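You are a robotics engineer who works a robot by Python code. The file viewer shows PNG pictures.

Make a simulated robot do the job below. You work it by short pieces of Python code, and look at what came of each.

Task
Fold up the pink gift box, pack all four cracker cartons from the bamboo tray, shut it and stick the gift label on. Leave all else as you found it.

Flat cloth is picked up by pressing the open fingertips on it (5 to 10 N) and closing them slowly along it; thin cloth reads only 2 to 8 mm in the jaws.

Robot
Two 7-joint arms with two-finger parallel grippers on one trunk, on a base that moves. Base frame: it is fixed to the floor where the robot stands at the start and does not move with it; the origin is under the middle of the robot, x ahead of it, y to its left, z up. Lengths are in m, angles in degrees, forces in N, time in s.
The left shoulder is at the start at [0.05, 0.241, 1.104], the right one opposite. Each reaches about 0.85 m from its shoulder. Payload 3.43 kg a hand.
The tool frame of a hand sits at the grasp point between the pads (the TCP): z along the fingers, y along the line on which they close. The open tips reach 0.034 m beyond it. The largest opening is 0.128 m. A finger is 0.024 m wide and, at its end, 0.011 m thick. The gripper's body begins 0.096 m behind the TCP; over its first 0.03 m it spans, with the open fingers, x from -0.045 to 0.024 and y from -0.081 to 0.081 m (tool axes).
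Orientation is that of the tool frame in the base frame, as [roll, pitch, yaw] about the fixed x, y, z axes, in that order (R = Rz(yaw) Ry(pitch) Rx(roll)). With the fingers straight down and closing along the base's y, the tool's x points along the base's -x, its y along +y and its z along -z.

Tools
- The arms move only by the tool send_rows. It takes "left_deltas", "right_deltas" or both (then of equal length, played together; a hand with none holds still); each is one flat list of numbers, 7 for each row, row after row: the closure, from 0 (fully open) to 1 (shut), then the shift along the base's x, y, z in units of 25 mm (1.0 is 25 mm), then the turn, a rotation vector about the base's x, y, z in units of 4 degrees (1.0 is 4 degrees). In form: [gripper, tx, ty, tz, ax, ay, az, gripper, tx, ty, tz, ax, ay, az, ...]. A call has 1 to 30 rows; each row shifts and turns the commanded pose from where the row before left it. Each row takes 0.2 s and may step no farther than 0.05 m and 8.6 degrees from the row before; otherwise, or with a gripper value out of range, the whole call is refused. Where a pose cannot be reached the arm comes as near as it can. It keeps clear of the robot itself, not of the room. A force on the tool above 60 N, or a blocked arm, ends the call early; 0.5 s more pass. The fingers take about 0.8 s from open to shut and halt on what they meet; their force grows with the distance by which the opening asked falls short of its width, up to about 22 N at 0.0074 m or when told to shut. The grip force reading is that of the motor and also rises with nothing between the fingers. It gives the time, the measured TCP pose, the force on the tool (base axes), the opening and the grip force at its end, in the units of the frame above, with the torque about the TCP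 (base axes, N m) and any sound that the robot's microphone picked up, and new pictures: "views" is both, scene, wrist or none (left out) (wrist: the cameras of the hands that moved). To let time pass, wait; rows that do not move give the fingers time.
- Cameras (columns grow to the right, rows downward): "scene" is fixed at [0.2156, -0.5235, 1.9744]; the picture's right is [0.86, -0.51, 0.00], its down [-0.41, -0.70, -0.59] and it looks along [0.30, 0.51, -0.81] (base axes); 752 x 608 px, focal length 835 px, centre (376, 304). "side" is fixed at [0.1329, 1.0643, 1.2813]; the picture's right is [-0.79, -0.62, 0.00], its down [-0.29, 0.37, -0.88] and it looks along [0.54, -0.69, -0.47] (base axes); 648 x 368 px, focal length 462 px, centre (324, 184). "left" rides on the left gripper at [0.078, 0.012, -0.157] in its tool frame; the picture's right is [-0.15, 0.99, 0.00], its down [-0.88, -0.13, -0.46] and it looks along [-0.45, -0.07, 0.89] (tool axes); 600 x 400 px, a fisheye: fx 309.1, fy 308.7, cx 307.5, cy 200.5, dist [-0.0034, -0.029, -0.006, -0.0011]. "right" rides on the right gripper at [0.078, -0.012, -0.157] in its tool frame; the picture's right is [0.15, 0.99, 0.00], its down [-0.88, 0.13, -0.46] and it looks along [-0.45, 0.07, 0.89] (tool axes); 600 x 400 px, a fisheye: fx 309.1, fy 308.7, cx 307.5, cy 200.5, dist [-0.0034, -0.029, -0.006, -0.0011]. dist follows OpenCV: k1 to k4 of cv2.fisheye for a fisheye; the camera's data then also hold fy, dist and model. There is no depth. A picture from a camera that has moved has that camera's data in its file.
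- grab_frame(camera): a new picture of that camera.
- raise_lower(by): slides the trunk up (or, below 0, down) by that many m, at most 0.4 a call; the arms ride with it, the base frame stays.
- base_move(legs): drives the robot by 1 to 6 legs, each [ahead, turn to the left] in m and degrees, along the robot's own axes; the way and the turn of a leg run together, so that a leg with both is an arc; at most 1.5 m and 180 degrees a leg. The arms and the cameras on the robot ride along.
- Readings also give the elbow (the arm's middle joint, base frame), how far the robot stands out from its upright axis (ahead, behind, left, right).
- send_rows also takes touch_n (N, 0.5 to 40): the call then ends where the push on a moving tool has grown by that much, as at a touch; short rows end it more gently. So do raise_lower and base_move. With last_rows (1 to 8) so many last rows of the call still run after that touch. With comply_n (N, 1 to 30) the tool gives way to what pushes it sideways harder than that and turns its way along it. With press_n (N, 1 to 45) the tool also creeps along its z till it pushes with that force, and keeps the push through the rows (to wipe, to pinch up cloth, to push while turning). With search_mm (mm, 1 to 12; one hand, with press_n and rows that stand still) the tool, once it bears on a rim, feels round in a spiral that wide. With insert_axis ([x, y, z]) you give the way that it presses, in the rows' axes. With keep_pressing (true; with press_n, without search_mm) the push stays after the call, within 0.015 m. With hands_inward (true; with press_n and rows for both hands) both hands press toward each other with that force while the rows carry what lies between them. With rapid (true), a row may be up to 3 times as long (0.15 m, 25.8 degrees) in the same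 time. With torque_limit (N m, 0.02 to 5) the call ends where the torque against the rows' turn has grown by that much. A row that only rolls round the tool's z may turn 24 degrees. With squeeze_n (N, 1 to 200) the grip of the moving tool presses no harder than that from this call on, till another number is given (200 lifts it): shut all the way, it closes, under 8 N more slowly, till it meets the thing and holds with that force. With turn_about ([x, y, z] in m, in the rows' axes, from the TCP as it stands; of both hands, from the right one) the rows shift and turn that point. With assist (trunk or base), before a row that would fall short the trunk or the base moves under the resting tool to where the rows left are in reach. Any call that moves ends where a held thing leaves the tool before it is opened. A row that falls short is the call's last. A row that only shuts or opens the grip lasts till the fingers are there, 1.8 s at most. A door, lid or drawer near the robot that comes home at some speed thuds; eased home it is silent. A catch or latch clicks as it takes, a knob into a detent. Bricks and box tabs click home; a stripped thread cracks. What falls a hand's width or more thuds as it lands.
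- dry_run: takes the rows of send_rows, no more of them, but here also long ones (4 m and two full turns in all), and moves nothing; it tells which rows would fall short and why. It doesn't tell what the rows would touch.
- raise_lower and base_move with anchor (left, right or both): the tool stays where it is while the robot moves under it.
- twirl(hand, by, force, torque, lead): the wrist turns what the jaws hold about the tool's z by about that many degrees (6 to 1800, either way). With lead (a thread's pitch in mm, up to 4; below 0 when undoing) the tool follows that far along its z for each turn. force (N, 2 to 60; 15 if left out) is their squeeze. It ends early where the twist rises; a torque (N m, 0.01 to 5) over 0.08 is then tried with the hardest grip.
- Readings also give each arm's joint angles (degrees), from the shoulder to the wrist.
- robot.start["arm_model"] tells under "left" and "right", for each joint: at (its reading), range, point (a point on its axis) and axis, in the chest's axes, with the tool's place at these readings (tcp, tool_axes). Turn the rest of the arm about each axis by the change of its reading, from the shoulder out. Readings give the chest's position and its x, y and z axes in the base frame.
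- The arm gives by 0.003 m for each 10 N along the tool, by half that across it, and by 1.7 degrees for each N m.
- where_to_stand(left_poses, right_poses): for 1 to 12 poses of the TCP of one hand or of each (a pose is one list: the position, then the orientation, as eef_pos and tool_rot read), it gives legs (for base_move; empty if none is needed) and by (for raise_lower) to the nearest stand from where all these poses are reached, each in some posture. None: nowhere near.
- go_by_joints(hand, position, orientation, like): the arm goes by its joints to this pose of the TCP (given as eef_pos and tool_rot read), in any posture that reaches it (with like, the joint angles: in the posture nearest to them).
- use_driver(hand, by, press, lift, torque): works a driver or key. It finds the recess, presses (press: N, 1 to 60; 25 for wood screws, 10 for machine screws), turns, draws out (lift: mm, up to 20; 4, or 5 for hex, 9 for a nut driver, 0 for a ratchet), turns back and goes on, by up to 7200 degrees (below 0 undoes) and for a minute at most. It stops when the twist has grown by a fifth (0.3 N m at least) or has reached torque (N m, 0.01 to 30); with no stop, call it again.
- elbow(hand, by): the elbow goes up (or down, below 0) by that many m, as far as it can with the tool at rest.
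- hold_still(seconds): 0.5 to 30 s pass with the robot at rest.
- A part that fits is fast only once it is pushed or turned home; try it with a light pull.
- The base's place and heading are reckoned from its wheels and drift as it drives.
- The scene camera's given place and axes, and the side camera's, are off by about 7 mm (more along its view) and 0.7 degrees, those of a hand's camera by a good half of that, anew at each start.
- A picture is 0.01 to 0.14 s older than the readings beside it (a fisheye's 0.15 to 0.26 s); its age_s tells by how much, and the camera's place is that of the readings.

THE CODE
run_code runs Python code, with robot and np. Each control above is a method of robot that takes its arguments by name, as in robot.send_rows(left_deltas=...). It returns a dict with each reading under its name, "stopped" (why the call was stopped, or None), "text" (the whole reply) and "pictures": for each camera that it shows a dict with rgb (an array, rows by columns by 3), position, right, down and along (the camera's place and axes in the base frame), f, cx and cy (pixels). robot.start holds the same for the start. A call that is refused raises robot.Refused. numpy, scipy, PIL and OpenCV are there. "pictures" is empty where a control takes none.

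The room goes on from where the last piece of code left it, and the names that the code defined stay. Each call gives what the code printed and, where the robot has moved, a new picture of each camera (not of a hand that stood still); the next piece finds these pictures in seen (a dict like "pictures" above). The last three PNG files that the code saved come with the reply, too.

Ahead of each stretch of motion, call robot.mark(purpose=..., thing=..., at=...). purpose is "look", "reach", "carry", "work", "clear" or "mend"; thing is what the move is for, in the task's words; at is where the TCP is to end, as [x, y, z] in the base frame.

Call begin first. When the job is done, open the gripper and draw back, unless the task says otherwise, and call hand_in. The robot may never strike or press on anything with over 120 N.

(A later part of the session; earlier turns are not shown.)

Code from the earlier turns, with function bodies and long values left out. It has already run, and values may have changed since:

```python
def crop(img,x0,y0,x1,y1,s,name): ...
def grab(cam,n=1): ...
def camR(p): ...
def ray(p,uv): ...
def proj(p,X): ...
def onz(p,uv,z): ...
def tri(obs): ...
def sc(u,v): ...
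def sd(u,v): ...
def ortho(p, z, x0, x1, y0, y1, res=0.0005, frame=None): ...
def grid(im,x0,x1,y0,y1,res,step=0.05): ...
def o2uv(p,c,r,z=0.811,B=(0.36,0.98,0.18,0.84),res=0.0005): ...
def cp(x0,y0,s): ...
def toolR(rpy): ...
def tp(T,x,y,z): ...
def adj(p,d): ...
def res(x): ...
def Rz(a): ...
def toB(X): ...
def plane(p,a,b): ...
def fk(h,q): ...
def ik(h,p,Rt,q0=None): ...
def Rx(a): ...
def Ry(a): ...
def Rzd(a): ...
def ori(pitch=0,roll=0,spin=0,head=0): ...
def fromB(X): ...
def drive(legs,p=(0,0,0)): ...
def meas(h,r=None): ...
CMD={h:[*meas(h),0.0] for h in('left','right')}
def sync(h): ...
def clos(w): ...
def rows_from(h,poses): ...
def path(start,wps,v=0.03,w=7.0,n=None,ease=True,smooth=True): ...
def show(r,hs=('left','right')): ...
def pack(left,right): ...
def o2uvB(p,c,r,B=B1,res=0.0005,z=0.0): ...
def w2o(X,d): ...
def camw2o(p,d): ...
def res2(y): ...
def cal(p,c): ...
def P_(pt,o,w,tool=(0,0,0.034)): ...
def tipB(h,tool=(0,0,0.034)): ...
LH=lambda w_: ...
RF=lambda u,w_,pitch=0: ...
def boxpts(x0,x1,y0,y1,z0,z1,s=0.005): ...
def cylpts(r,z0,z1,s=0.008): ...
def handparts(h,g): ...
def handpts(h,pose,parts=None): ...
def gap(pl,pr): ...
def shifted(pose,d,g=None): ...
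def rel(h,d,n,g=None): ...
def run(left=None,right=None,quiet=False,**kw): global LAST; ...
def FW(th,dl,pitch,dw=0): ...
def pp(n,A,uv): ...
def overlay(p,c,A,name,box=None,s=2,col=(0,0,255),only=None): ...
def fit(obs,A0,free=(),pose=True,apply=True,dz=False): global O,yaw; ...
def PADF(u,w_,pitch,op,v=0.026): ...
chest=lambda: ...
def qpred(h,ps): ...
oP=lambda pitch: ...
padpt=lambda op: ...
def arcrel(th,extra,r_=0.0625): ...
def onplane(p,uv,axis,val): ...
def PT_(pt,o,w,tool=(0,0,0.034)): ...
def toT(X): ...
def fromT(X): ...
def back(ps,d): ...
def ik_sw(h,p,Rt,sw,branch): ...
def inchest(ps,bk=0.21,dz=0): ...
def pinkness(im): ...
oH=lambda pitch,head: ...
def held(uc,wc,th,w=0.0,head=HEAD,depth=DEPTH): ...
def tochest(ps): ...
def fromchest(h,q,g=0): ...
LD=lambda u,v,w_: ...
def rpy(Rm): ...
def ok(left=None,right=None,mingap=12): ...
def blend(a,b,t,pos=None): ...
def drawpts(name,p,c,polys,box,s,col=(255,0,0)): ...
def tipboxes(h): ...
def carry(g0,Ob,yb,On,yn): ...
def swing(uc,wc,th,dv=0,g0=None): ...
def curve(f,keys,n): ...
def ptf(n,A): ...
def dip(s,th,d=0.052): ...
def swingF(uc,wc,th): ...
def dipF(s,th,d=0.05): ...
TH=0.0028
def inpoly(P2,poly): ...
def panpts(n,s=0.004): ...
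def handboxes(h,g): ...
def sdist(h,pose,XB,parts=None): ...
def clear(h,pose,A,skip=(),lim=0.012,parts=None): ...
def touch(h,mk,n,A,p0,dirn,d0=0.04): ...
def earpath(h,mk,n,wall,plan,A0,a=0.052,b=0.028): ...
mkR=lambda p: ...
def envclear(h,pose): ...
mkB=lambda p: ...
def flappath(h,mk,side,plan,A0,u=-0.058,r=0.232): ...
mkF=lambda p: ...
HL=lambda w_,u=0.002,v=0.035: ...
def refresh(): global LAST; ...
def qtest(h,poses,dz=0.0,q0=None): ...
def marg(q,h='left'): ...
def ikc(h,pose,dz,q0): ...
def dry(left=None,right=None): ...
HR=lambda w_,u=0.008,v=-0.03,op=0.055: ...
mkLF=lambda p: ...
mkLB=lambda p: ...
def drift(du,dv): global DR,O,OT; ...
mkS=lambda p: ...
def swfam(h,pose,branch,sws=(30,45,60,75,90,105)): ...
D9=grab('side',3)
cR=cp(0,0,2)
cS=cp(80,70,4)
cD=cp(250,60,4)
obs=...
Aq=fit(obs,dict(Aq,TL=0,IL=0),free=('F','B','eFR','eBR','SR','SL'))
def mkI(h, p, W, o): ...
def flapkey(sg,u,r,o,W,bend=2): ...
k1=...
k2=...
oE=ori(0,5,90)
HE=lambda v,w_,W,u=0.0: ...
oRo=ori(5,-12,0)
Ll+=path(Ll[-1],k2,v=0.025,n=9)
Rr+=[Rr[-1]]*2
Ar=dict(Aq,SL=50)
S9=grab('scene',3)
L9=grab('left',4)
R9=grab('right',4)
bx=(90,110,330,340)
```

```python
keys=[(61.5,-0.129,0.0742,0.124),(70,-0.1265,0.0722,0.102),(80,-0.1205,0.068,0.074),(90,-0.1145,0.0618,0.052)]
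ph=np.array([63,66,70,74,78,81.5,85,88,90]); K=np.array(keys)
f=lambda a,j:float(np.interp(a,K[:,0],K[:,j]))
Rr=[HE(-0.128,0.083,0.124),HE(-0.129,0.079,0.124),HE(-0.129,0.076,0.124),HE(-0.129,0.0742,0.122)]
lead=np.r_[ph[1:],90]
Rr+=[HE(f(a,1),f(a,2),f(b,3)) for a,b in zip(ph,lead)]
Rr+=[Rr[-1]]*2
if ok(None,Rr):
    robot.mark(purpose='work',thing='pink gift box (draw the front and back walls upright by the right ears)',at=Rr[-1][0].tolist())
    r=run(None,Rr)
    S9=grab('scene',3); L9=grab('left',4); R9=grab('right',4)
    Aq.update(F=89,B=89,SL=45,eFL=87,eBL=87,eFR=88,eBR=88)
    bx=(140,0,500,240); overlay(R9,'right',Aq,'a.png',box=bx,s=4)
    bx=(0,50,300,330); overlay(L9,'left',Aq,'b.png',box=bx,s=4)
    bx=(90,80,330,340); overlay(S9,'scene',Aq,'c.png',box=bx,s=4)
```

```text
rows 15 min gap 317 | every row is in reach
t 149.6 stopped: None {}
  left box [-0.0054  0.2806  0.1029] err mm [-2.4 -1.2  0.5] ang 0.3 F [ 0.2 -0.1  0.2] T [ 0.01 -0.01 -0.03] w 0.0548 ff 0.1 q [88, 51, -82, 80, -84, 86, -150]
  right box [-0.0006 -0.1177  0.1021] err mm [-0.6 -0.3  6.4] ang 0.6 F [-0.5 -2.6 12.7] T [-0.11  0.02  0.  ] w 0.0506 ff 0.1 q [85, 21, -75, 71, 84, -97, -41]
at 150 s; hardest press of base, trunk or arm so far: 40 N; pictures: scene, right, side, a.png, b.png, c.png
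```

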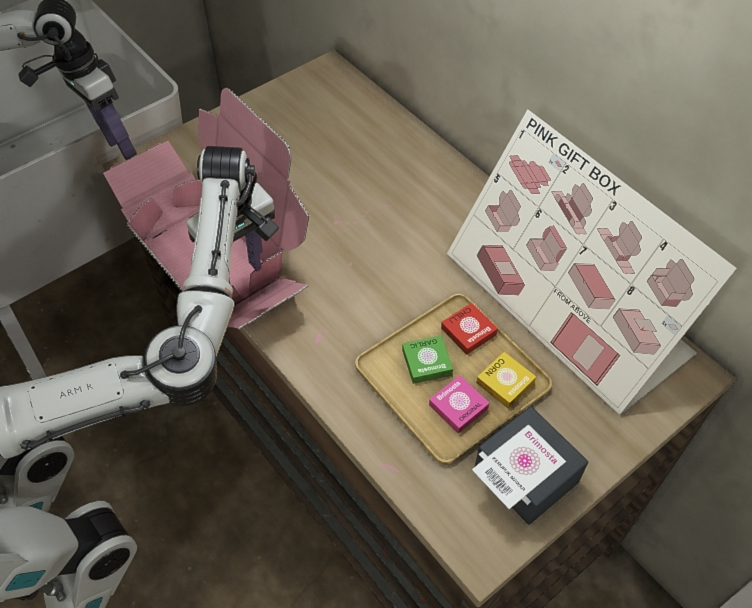

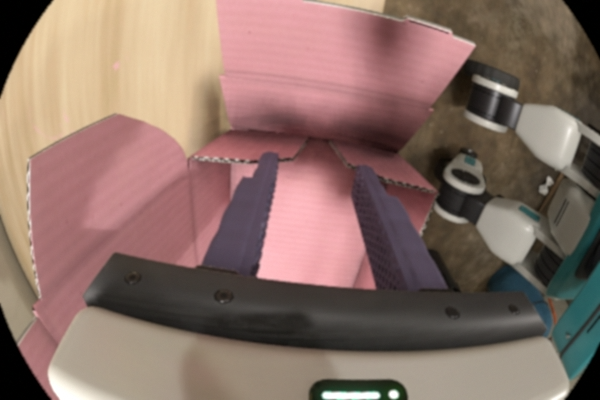

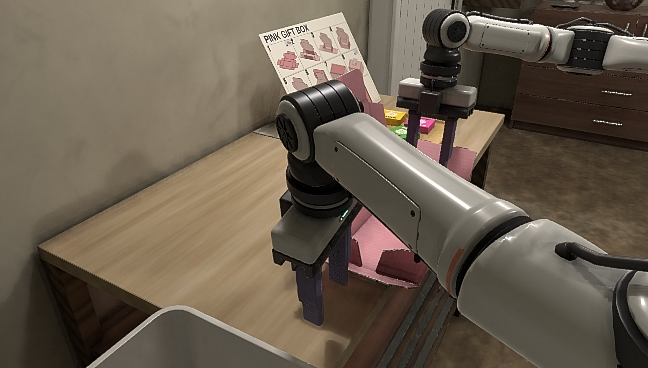

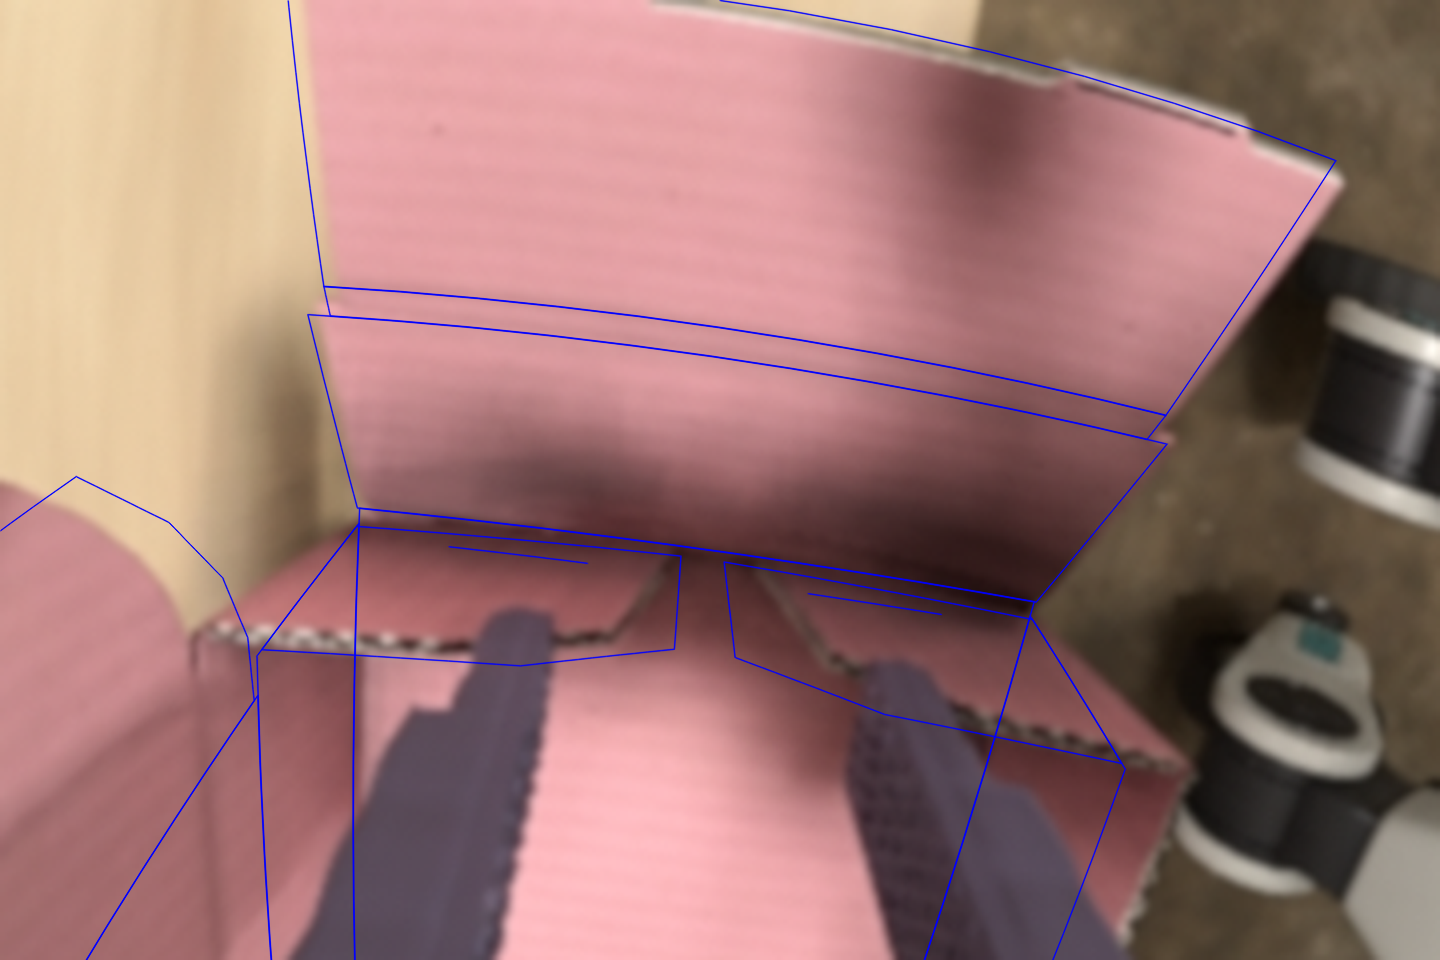

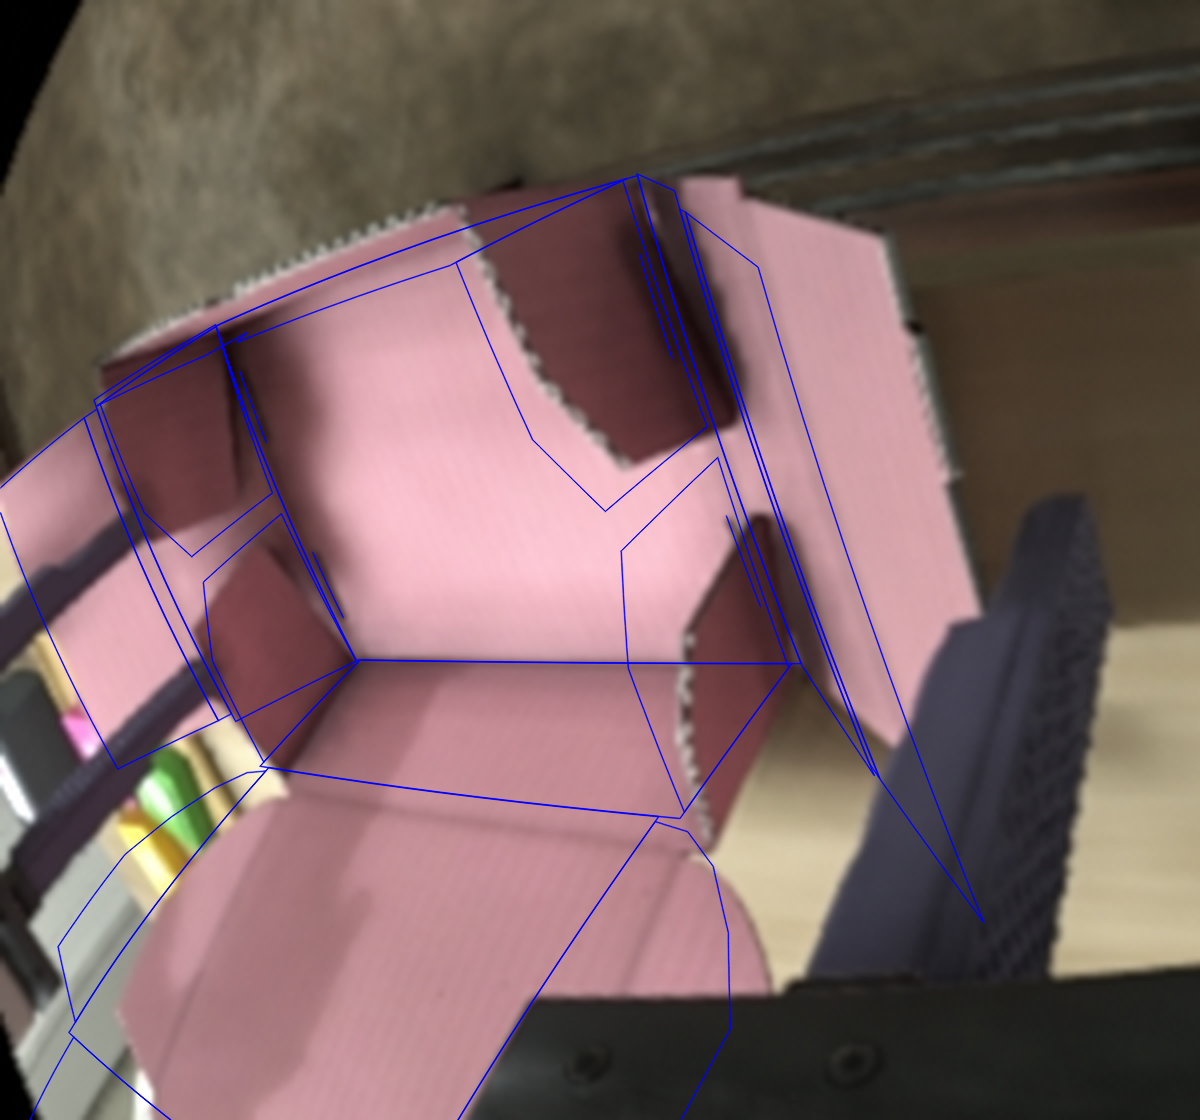

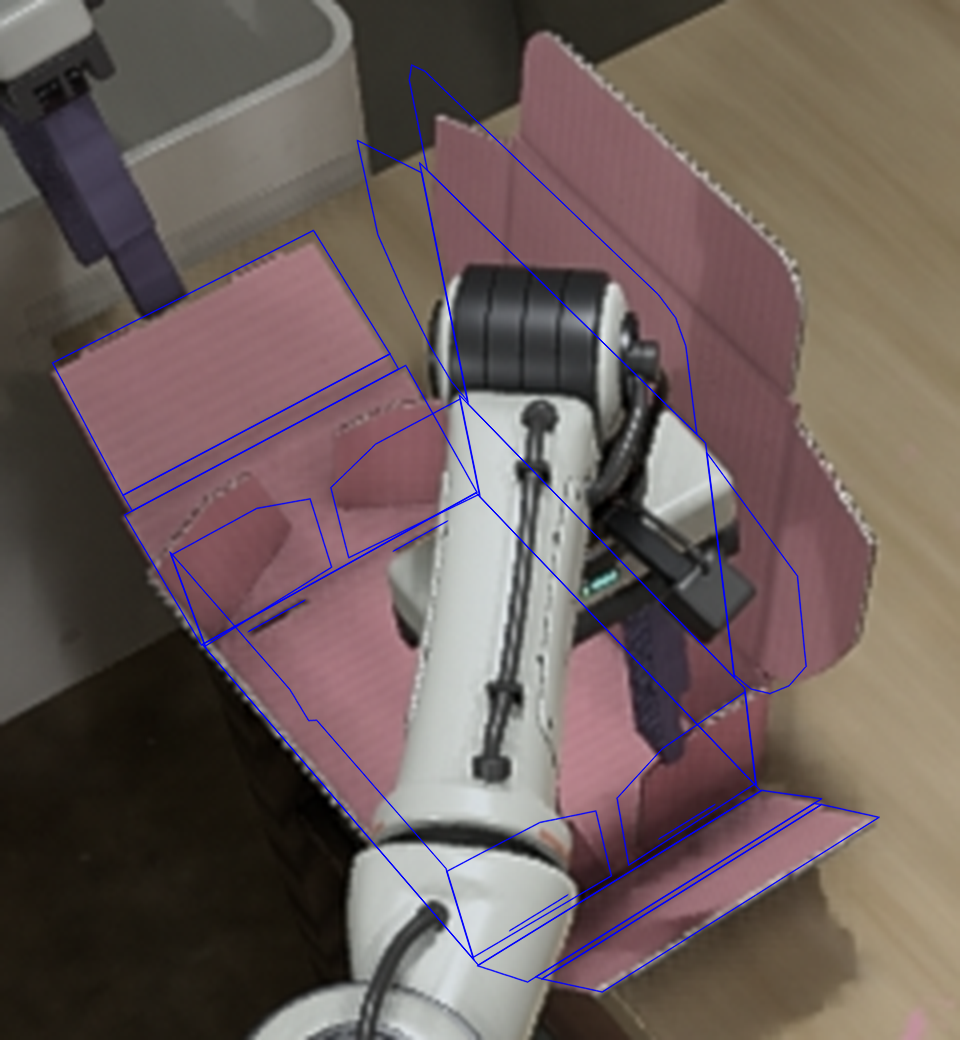

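```python
cR=cp(140,0,4); cL=cp(0,50,4); cS=cp(90,80,4)
obs=[(R9,'right','F',(-0.142,-0.1125),cR(1190,770)),(R9,'right','B',(0.1425,-0.1125),cR(197,632)),(R9,'right','eFR',(-0.124,-0.1825),cR(828,662)),(R9,'right','eBR',(0.124,-0.1825),cR(615,636)),
 (R9,'right','SR',(-0.075,-0.1835),cR(1172,440)),(R9,'right','SR',(0.075,-0.1835),cR(318,308)),(R9,'right','IR',(-0.068,-0.257),cR(1343,182)),
 (L9,'left','F',(-0.142,0.1125),cL(458,208)),(L9,'left','B',(0.1425,0.1125),cL(708,850)),(L9,'left','eFL',(-0.124,0.1825),cL(628,467)),(L9,'left','eFL',(-0.0765,0.1825),cL(738,420)),(L9,'left','eBL',(0.124,0.1825),cL(688,635)),(L9,'left','eBL',(0.0765,0.1825),cL(762,512)),
 (L9,'left','IL',(-0.068,0.257),cL(884,238)),(L9,'left','SL',(-0.075,0.1835),cL(738,178)),(L9,'left','base',(0.0745,-0.1125),cL(358,660)),
 (S9,'scene','dR',(0.259,-0.1637),cS(876,545)),(S9,'scene','dL',(0.259,0.1637),cS(438,117)),(S9,'scene','IL',(-0.068,0.257),cS(55,376)),(S9,'scene','IL',(0.068,0.257),cS(312,243))]
Aq=fit(obs,dict(Aq,F=78,B=78,SL=36,eFL=72,eBL=72,eFR=80,eBR=80),free=('F','B','eFR','eBR','SR','SL','eFL','eBL'))
print(tipB('right').round(4))
def edgekey(h,A_,side,roll,W,u=0.0,dep=0.02,pitch=5,spin=0,show_=True):
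    s=1 if side=='L' else -1; o=ori(pitch,roll,spin); mk=lambda p:mkI(h,p,W,o)
    E=pp('I'+side,A_,[(u,s*0.257,-TH)])[0]; p0=E+o[:,2]*dep; p0[0]=u
    p=touch(h,mk,'I'+side,A_,p0,np.array([0,s*1.,0]),0.04)
    if show_: print(p.round(3),clear(h,mk(p),A_),envclear(h,mk(p)))
    return mk(p)
kk=[edgekey('left',dict(Aq,SL=s_,eFL=90,eBL=90),'L',ro,0.055) for s_,ro in((Aq['SL']-1,-22),(48,-22),(60,-20),(73,-16),(86,-12))]
```

```text
shift mm [ 0.4 -0.6 -0. ] turn -0.64 {'F': 76.9, 'B': 77.6, 'eFR': 82.1, 'eBR': 83.2, 'SR': 42.2, 'SL': 36.2, 'eFL': 67.1, 'eBL': 68.9} res [[0.8, 1.7], [-1.5, 1.0], [-0.4, -0.2], [-0.5, -0.0], [0.4, 2.6], [-0.7, 0.5], [1.8, -2.0], [-4.6, 0.2], [-2.0, 1.4], [-0.8, 0.6], [1.4, 0.3], [-0.6, 1.0], [0.9, -2.3], [1.7, -0.1], [-3.4, 1.4], [-0.2, -0.6], [-1.1, -0.3], [-0.6, -1.2], [-0.8, -2.0], [-0.2, -1.1]]
[ 0.0004 -0.1144  0.0682]
[0.    0.231 0.061] {'IL': (0, 'f-')} {}
[0.    0.211 0.084] {'IL': (0, 'f-')} {}
[0.    0.188 0.102] {'IL': (0, 'f-')} {}
[0.    0.16  0.115] {'IL': (0, 'f-')} {}
[0.    0.13  0.121] {'IL': (0, 'f-')} {}
at 150 s; hardest press of base, trunk or arm so far: 40 N; pictures: none, as the robot has not moved
```

```python
pre=shifted(kk[0],(0,0.006,-0.002))
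a=path(CMD['left'],[pre],v=0.02,w=5,n=2)+path(pre,kk[:2],v=0.008,n=4,ease=False)
b=path(kk[1],kk[2:],v=0.016,n=7); b+=[b[-1]]
if ok(a+b):
    robot.mark(purpose='work',thing='pink gift box (left side wall up against the ears)',at=b[-1][0].tolist())
    r=run(a)
    if not r['stopped'] and np.linalg.norm(r['left_contact_force'])<4:
        r=run(b)
    print('elbow',toT(r['left_elbow']).round(3))
    S9=grab('scene',3); L9=grab('left',4); R9=grab('right',4)
    Aq.update(SL=86,eFL=88,eBL=88)
    bx=(140,0,500,240); overlay(R9,'right',Aq,'a.png',box=bx,s=3)
    overlay(L9,'left',Aq,'b.png',s=2)
    bx=(90,80,330,340); overlay(S9,'scene',Aq,'c.png',box=bx,s=4)
```

```text
rows 14 min gap 207 | every row is in reach
t 151.2 stopped: None {}
  left box [-0.0037  0.2531  0.104 ] err mm [-0.7 -0.3  0.3] ang 0.1 F [ 0.2  0.3 -0.9] T [ 0.04 -0.02  0.03] w 0.0547 ff 0.1 q [85, 51, -78, 78, -78, 82, -153]
  right box [ 0.0009 -0.1162  0.103 ] err mm [0.  0.7 7.3] ang 0.5 F [-0.6 -2.5 13.1] T [-0.09  0.02 -0.01] w 0.0506 ff 0.1 q [85, 21, -75, 71, 84, -97, -41]
t 153.9 stopped: None {}
  left box [-0.0042  0.1698  0.1474] err mm [-1.2  1.3  0. ] ang 0.2 F [-0.5  0.9  0.3] T [ 0.01 -0.   -0.06] w 0.0547 ff 0.0 q [93, 38, -81, 81, -84, 89, -136]
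  right box [ 0.0009 -0.1161  0.1031] err mm [0.  0.8 7.4] ang 0.4 F [-1.3 -1.8 12. ] T [-0.07 -0.02 -0.1 ] w 0.0505 ff 0.0 q [85, 21, -75, 71, 84, -97, -41]
elbow [-0.398  0.361  0.322]
at 154 s; hardest press of base, trunk or arm so far: 40 N; pictures: scene, left, side, a.png, b.png, c.png
```

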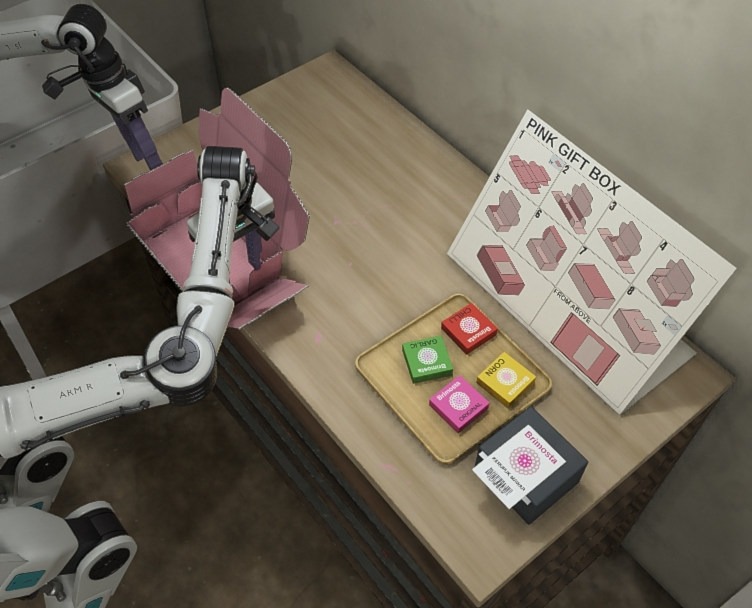

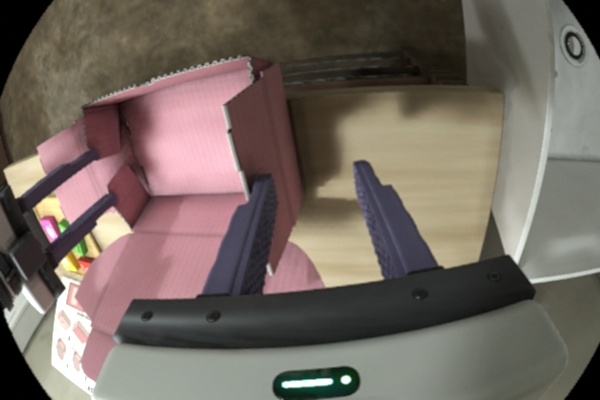

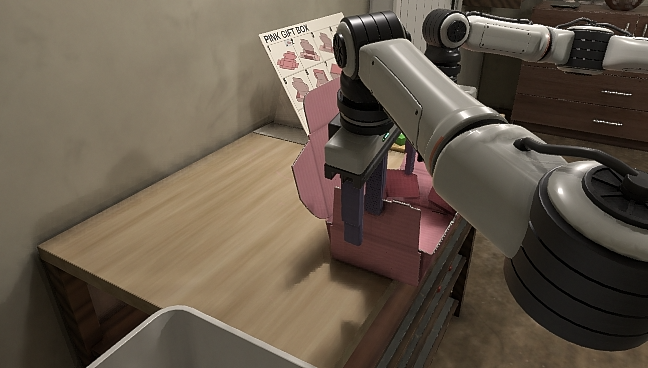

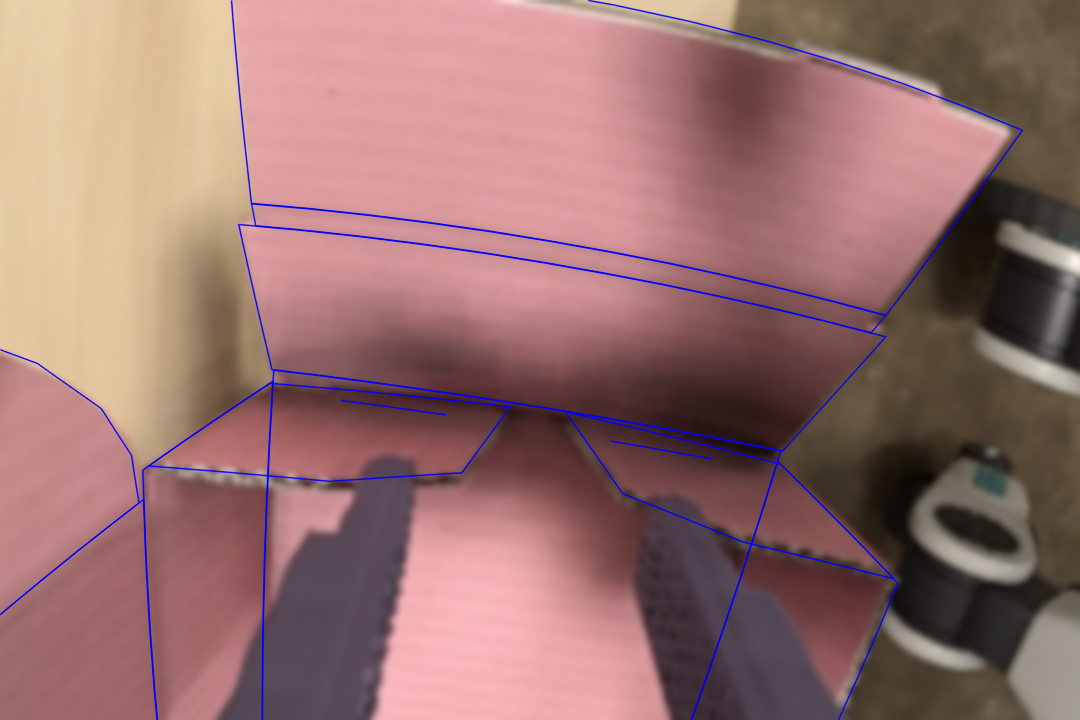

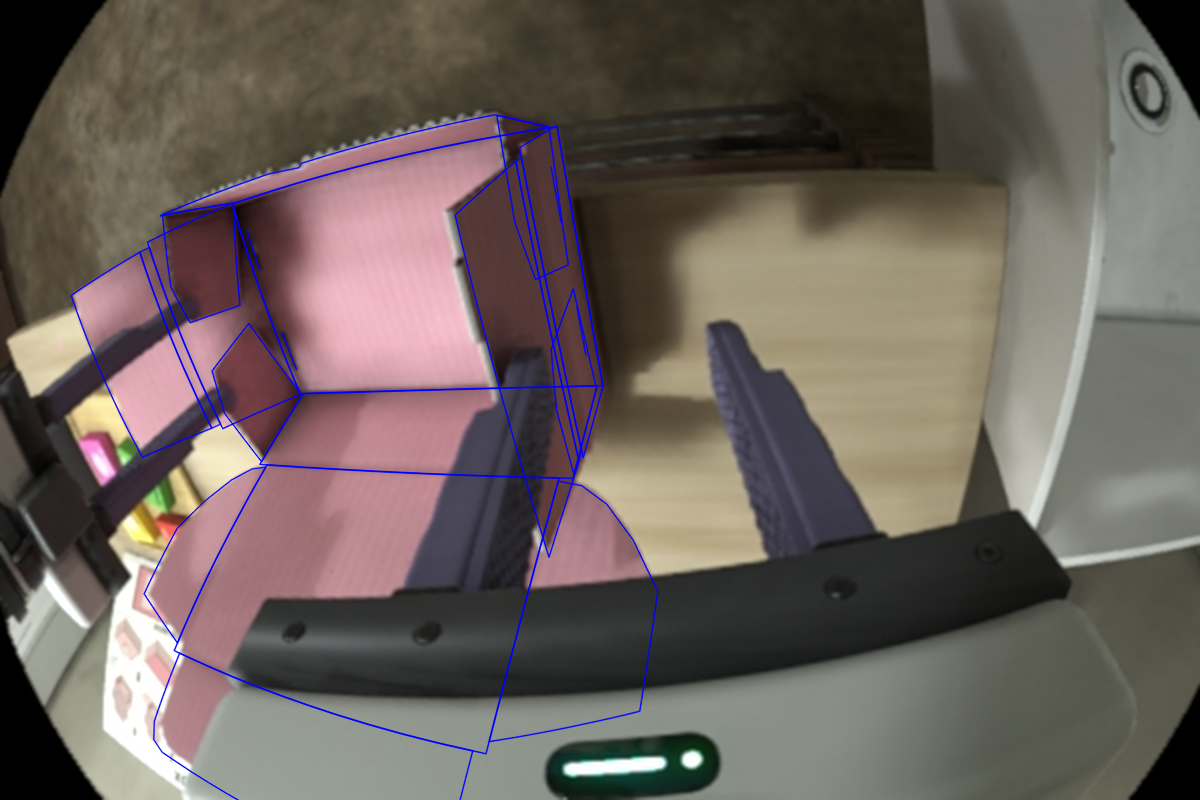

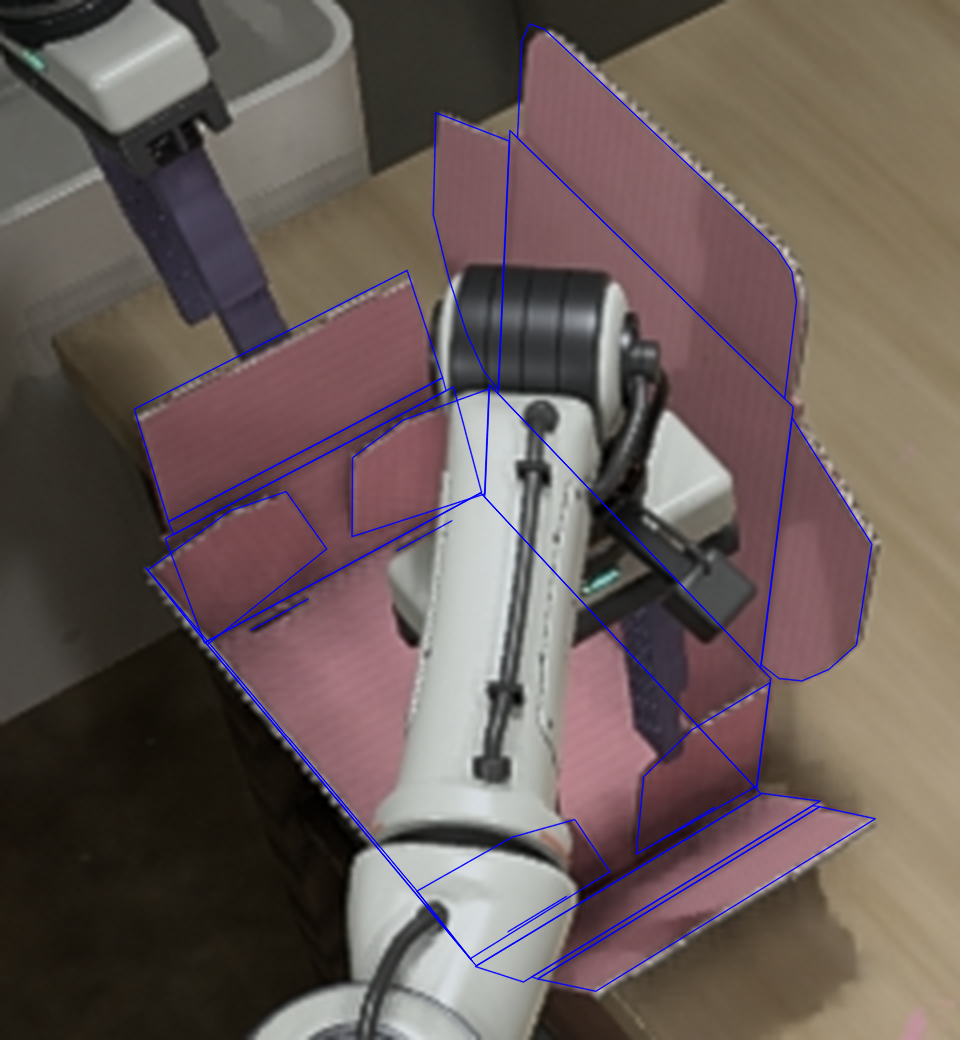

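```python
c0=tuple(CMD['right']); n=8
Rr=[shifted(c0,(0,0.005*min(1,i/(n-1)),-0.0113*min(1,i/(n-1))**1.15),clos(0.052-0.031*min(1,(i+1)/(n-1)))) for i in range(n)]
Rr+=[shifted(Rr[-1],(0,0,-0.002)),shifted(Rr[-1],(0,0,-0.0035))]; Rr+=[Rr[-1]]*2
robot.mark(purpose='work',thing='pink gift box (front and back walls upright)',at=Rr[-1][0].tolist())
r=run(None,Rr); print(tipB('right').round(4))
S9=grab('scene',3); L9=grab('left',4); R9=grab('right',4)
Aq.update(F=91,B=91,eFR=88,eBR=88)
bx=(140,0,500,240); overlay(R9,'right',Aq,'a.png',box=bx,s=3)
bx=(0,30,360,330); overlay(L9,'left',Aq,'b.png',box=bx,s=3)
bx=(90,80,330,340); overlay(S9,'scene',Aq,'c.png',box=bx,s=4)
```

```text
t 156.6 stopped: None {}
  left box [-0.0043  0.1696  0.1475] err mm [-1.3  1.1  0.1] ang 0.3 F [ 0.7  1.  -0.1] T [ 0.04 -0.01  0.01] w 0.0548 ff 0.0 q [93, 38, -81, 81, -84, 89, -136]
  right box [ 0.0001 -0.1107  0.0895] err mm [-0.8  1.1  8.6] ang 0.6 F [-1.  -1.9 17.4] T [-0.09 -0.01  0.  ] w 0.0182 ff 0.0 q [84, 20, -75, 71, 83, -96, -41]
[ 0.0002 -0.1075  0.0556]
at 157 s; hardest press of base, trunk or arm so far: 40 N; pictures: scene, right, side, a.png, b.png, c.png
```

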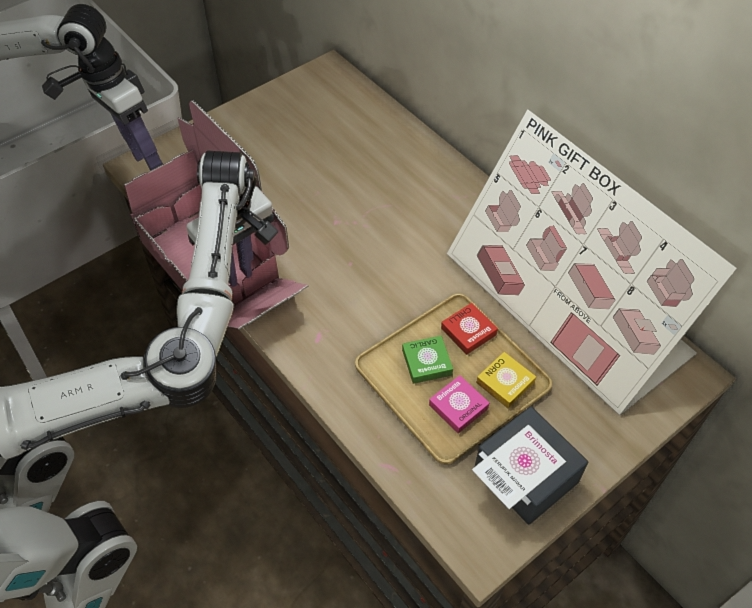

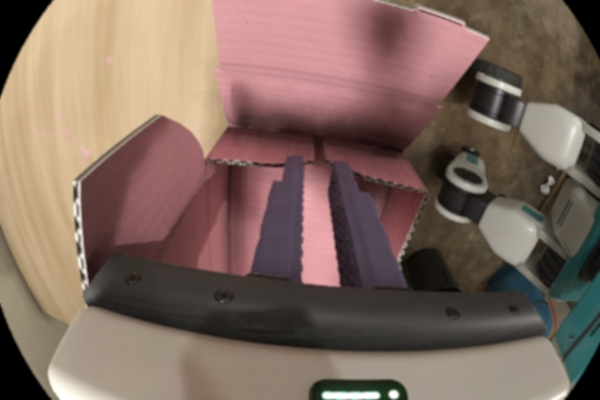

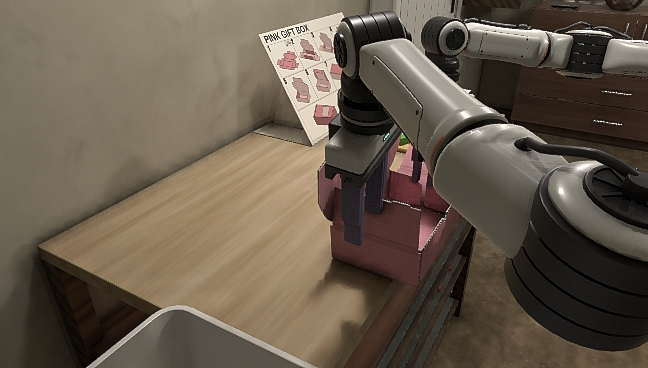

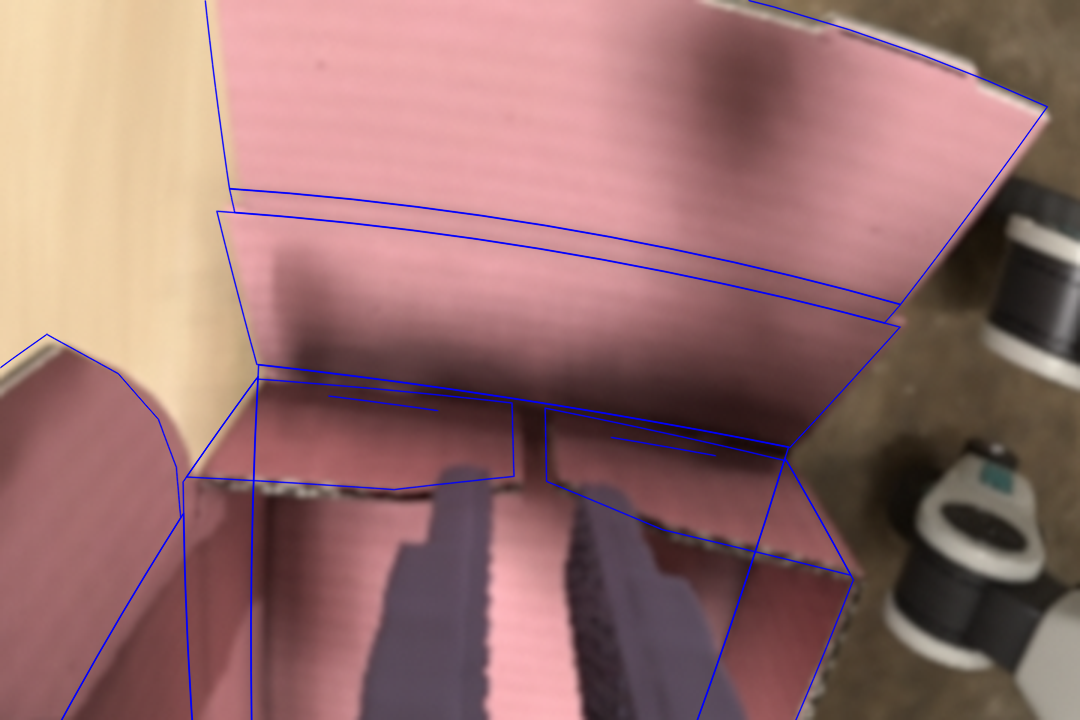

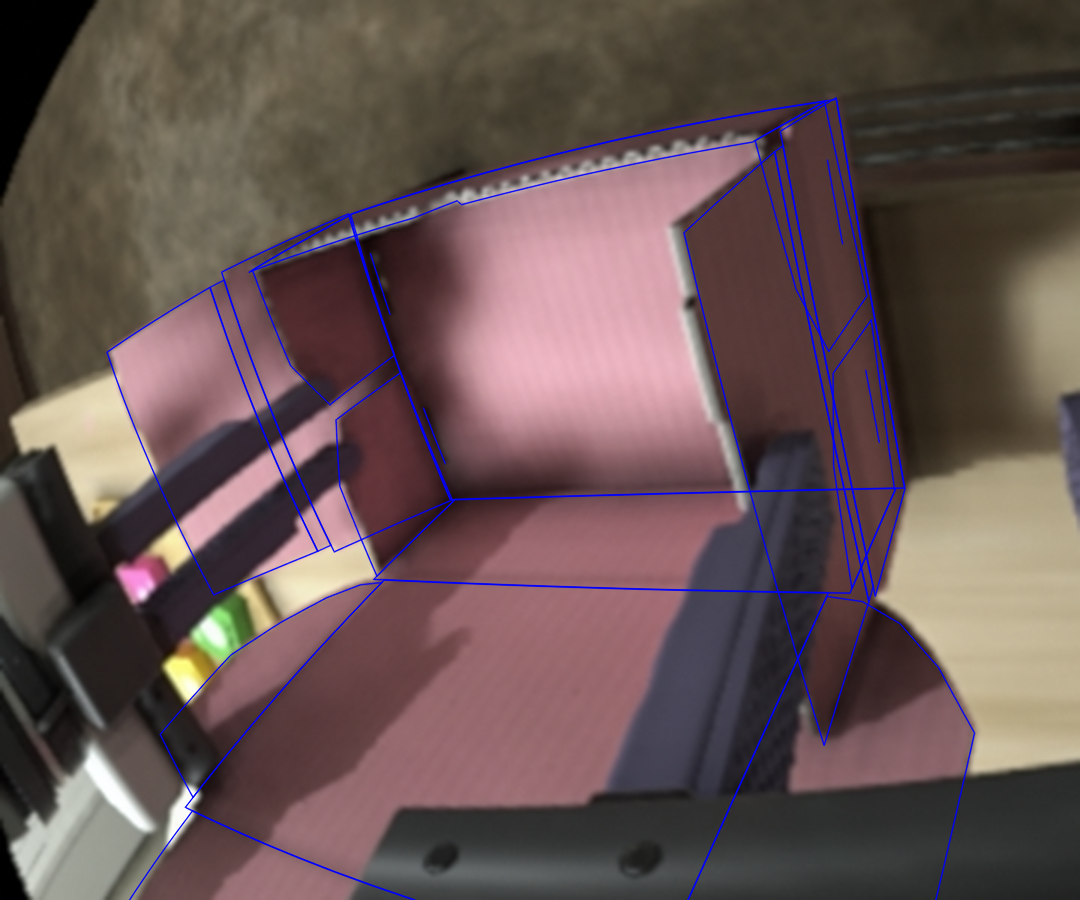

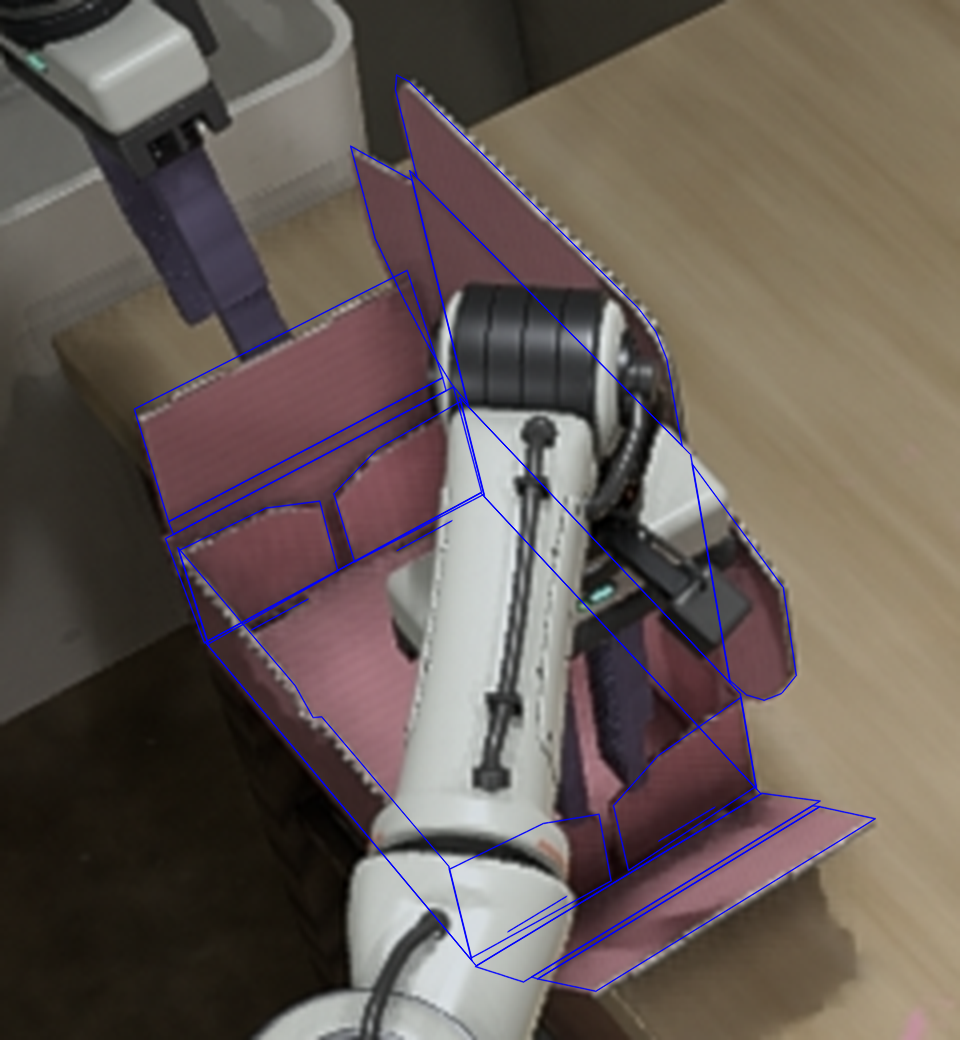

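```python
def rollkey(h,side,g,r,roll,W=None,gapo=0.0005,u=0.0,pitch=5,spin=0,A0=None,verbose=True):
    s=1 if side=='L' else -1; A_=dict(A0 or Aq); A_['S'+side]=90; t=min(g,105) if g<=150 else 105-(g-150)/2
    A_['T'+side]=t; A_['I'+side]=g-t; o=ori(pitch,roll,spin); n='I'+side
    p0=pp(n,A_,[(u,s*(0.1835+r),-TH)])[0]; nr=-ptf(n,A_)[0][:,2]
    Wc=W or 0.05
    for it in range(3):
        mk=lambda p:mkI(h,p,Wc,o)
        inner='f-' if ((o@[0,1,0])[1]>0)==(s>0) else 'f+'
        X=pp(n,A_,panpts(n)); d=0.03
        for i in range(60):
            sd=sdist(h,mk(p0+nr*d),X,(inner,inner+'r'))[0]
            if sd<0.0002: break
            d-=max(sd*.9,0.0002)
        p=p0+nr*d
        if W is None: Wc=(0.1188+gapo-s*p[1])/np.cos(np.radians(roll))-0.005
    if verbose: print(g,p.round(4),'W',round(Wc,4),clear(h,mk(p),A_,skip=('base',)))
    return mk(p)
Aq.update(eFL=90,eBL=90)
ro=[rollkey('left','L',0,0.054,-12,0.055),rollkey('left','L',12,0.051,-12,0.055),rollkey('left','L',24,0.048,-12,0.055),rollkey('left','L',36,0.047,-12,0.055)]
print(tipB('left',(0,-0.0325,0.034)).round(4))
a=path(CMD['left'],ro,v=0.006,n=8); a+=[a[-1]]
if ok(a):
    robot.mark(purpose='work',thing='pink gift box (roll the left inner wall over)',at=a[-1][0].tolist())
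    r=run(a[:4]); 
    if np.linalg.norm(r['left_contact_force'])<8: r=run(a[4:])
    S9=grab('scene',3); L9=grab('left',4); D9=grab('side',3)
    Aq.update(SL=90,TL=36,IL=0)
    bx=(0,30,400,330); overlay(L9,'left',Aq,'b.png',box=bx,s=3)
    bx=(90,80,330,340); overlay(S9,'scene',Aq,'c.png',box=bx,s=4)
    bx=(290,140,490,320); overlay(D9,'side',Aq,'a.png',box=bx,s=5)
```

```text
0 [0.     0.1207 0.1215] W 0.055 {'IL': (0, 'f-')}
12 [0.     0.1102 0.1184] W 0.055 {'IL': (0, 'f-')}
24 [0.     0.0995 0.1127] W 0.055 {'IL': (0, 'f-')}
36 [0.     0.0903 0.1069] W 0.055 {'IL': (0, 'f-')}
[-0.0011  0.1307  0.1212]
rows 9 min gap 163 | every row is in reach
t 157.8 stopped: None {}
  left box [-0.0039  0.1472  0.1455] err mm [-0.9 -0.5  1.5] ang 0.5 F [0.5 1.1 1.6] T [-0.04 -0.04  0.02] w 0.0545 ff 0.0 q [92, 35, -81, 81, -85, 88, -134]
  right box [ 0.0001 -0.1105  0.0895] err mm [-0.8  1.4  8.6] ang 0.5 F [-1.1 -2.4 16.8] T [-0.07  0.01  0.03] w 0.018 ff 0.1 q [84, 20, -75, 71, 83, -96, -41]
t 158.8 stopped: None {}
  left box [-0.004   0.1293  0.1354] err mm [-1.1  0.1  2.1] ang 0.4 F [0.6 1.1 2.4] T [-0.12  0.03 -0.01] w 0.0549 ff 0.0 q [91, 33, -81, 80, -86, 87, -132]
  right box [ 0.0011 -0.1118  0.09  ] err mm [0.2 0.1 9.1] ang 0.6 F [ 1.1 -1.1 17.2] T [-0.11 -0.04  0.05] w 0.0182 ff 0.2 q [84, 20, -75, 71, 83, -96, -41]
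at 159 s; hardest press of base, trunk or arm so far: 40 N; pictures: scene, left, side, b.png, c.png, a.png
```

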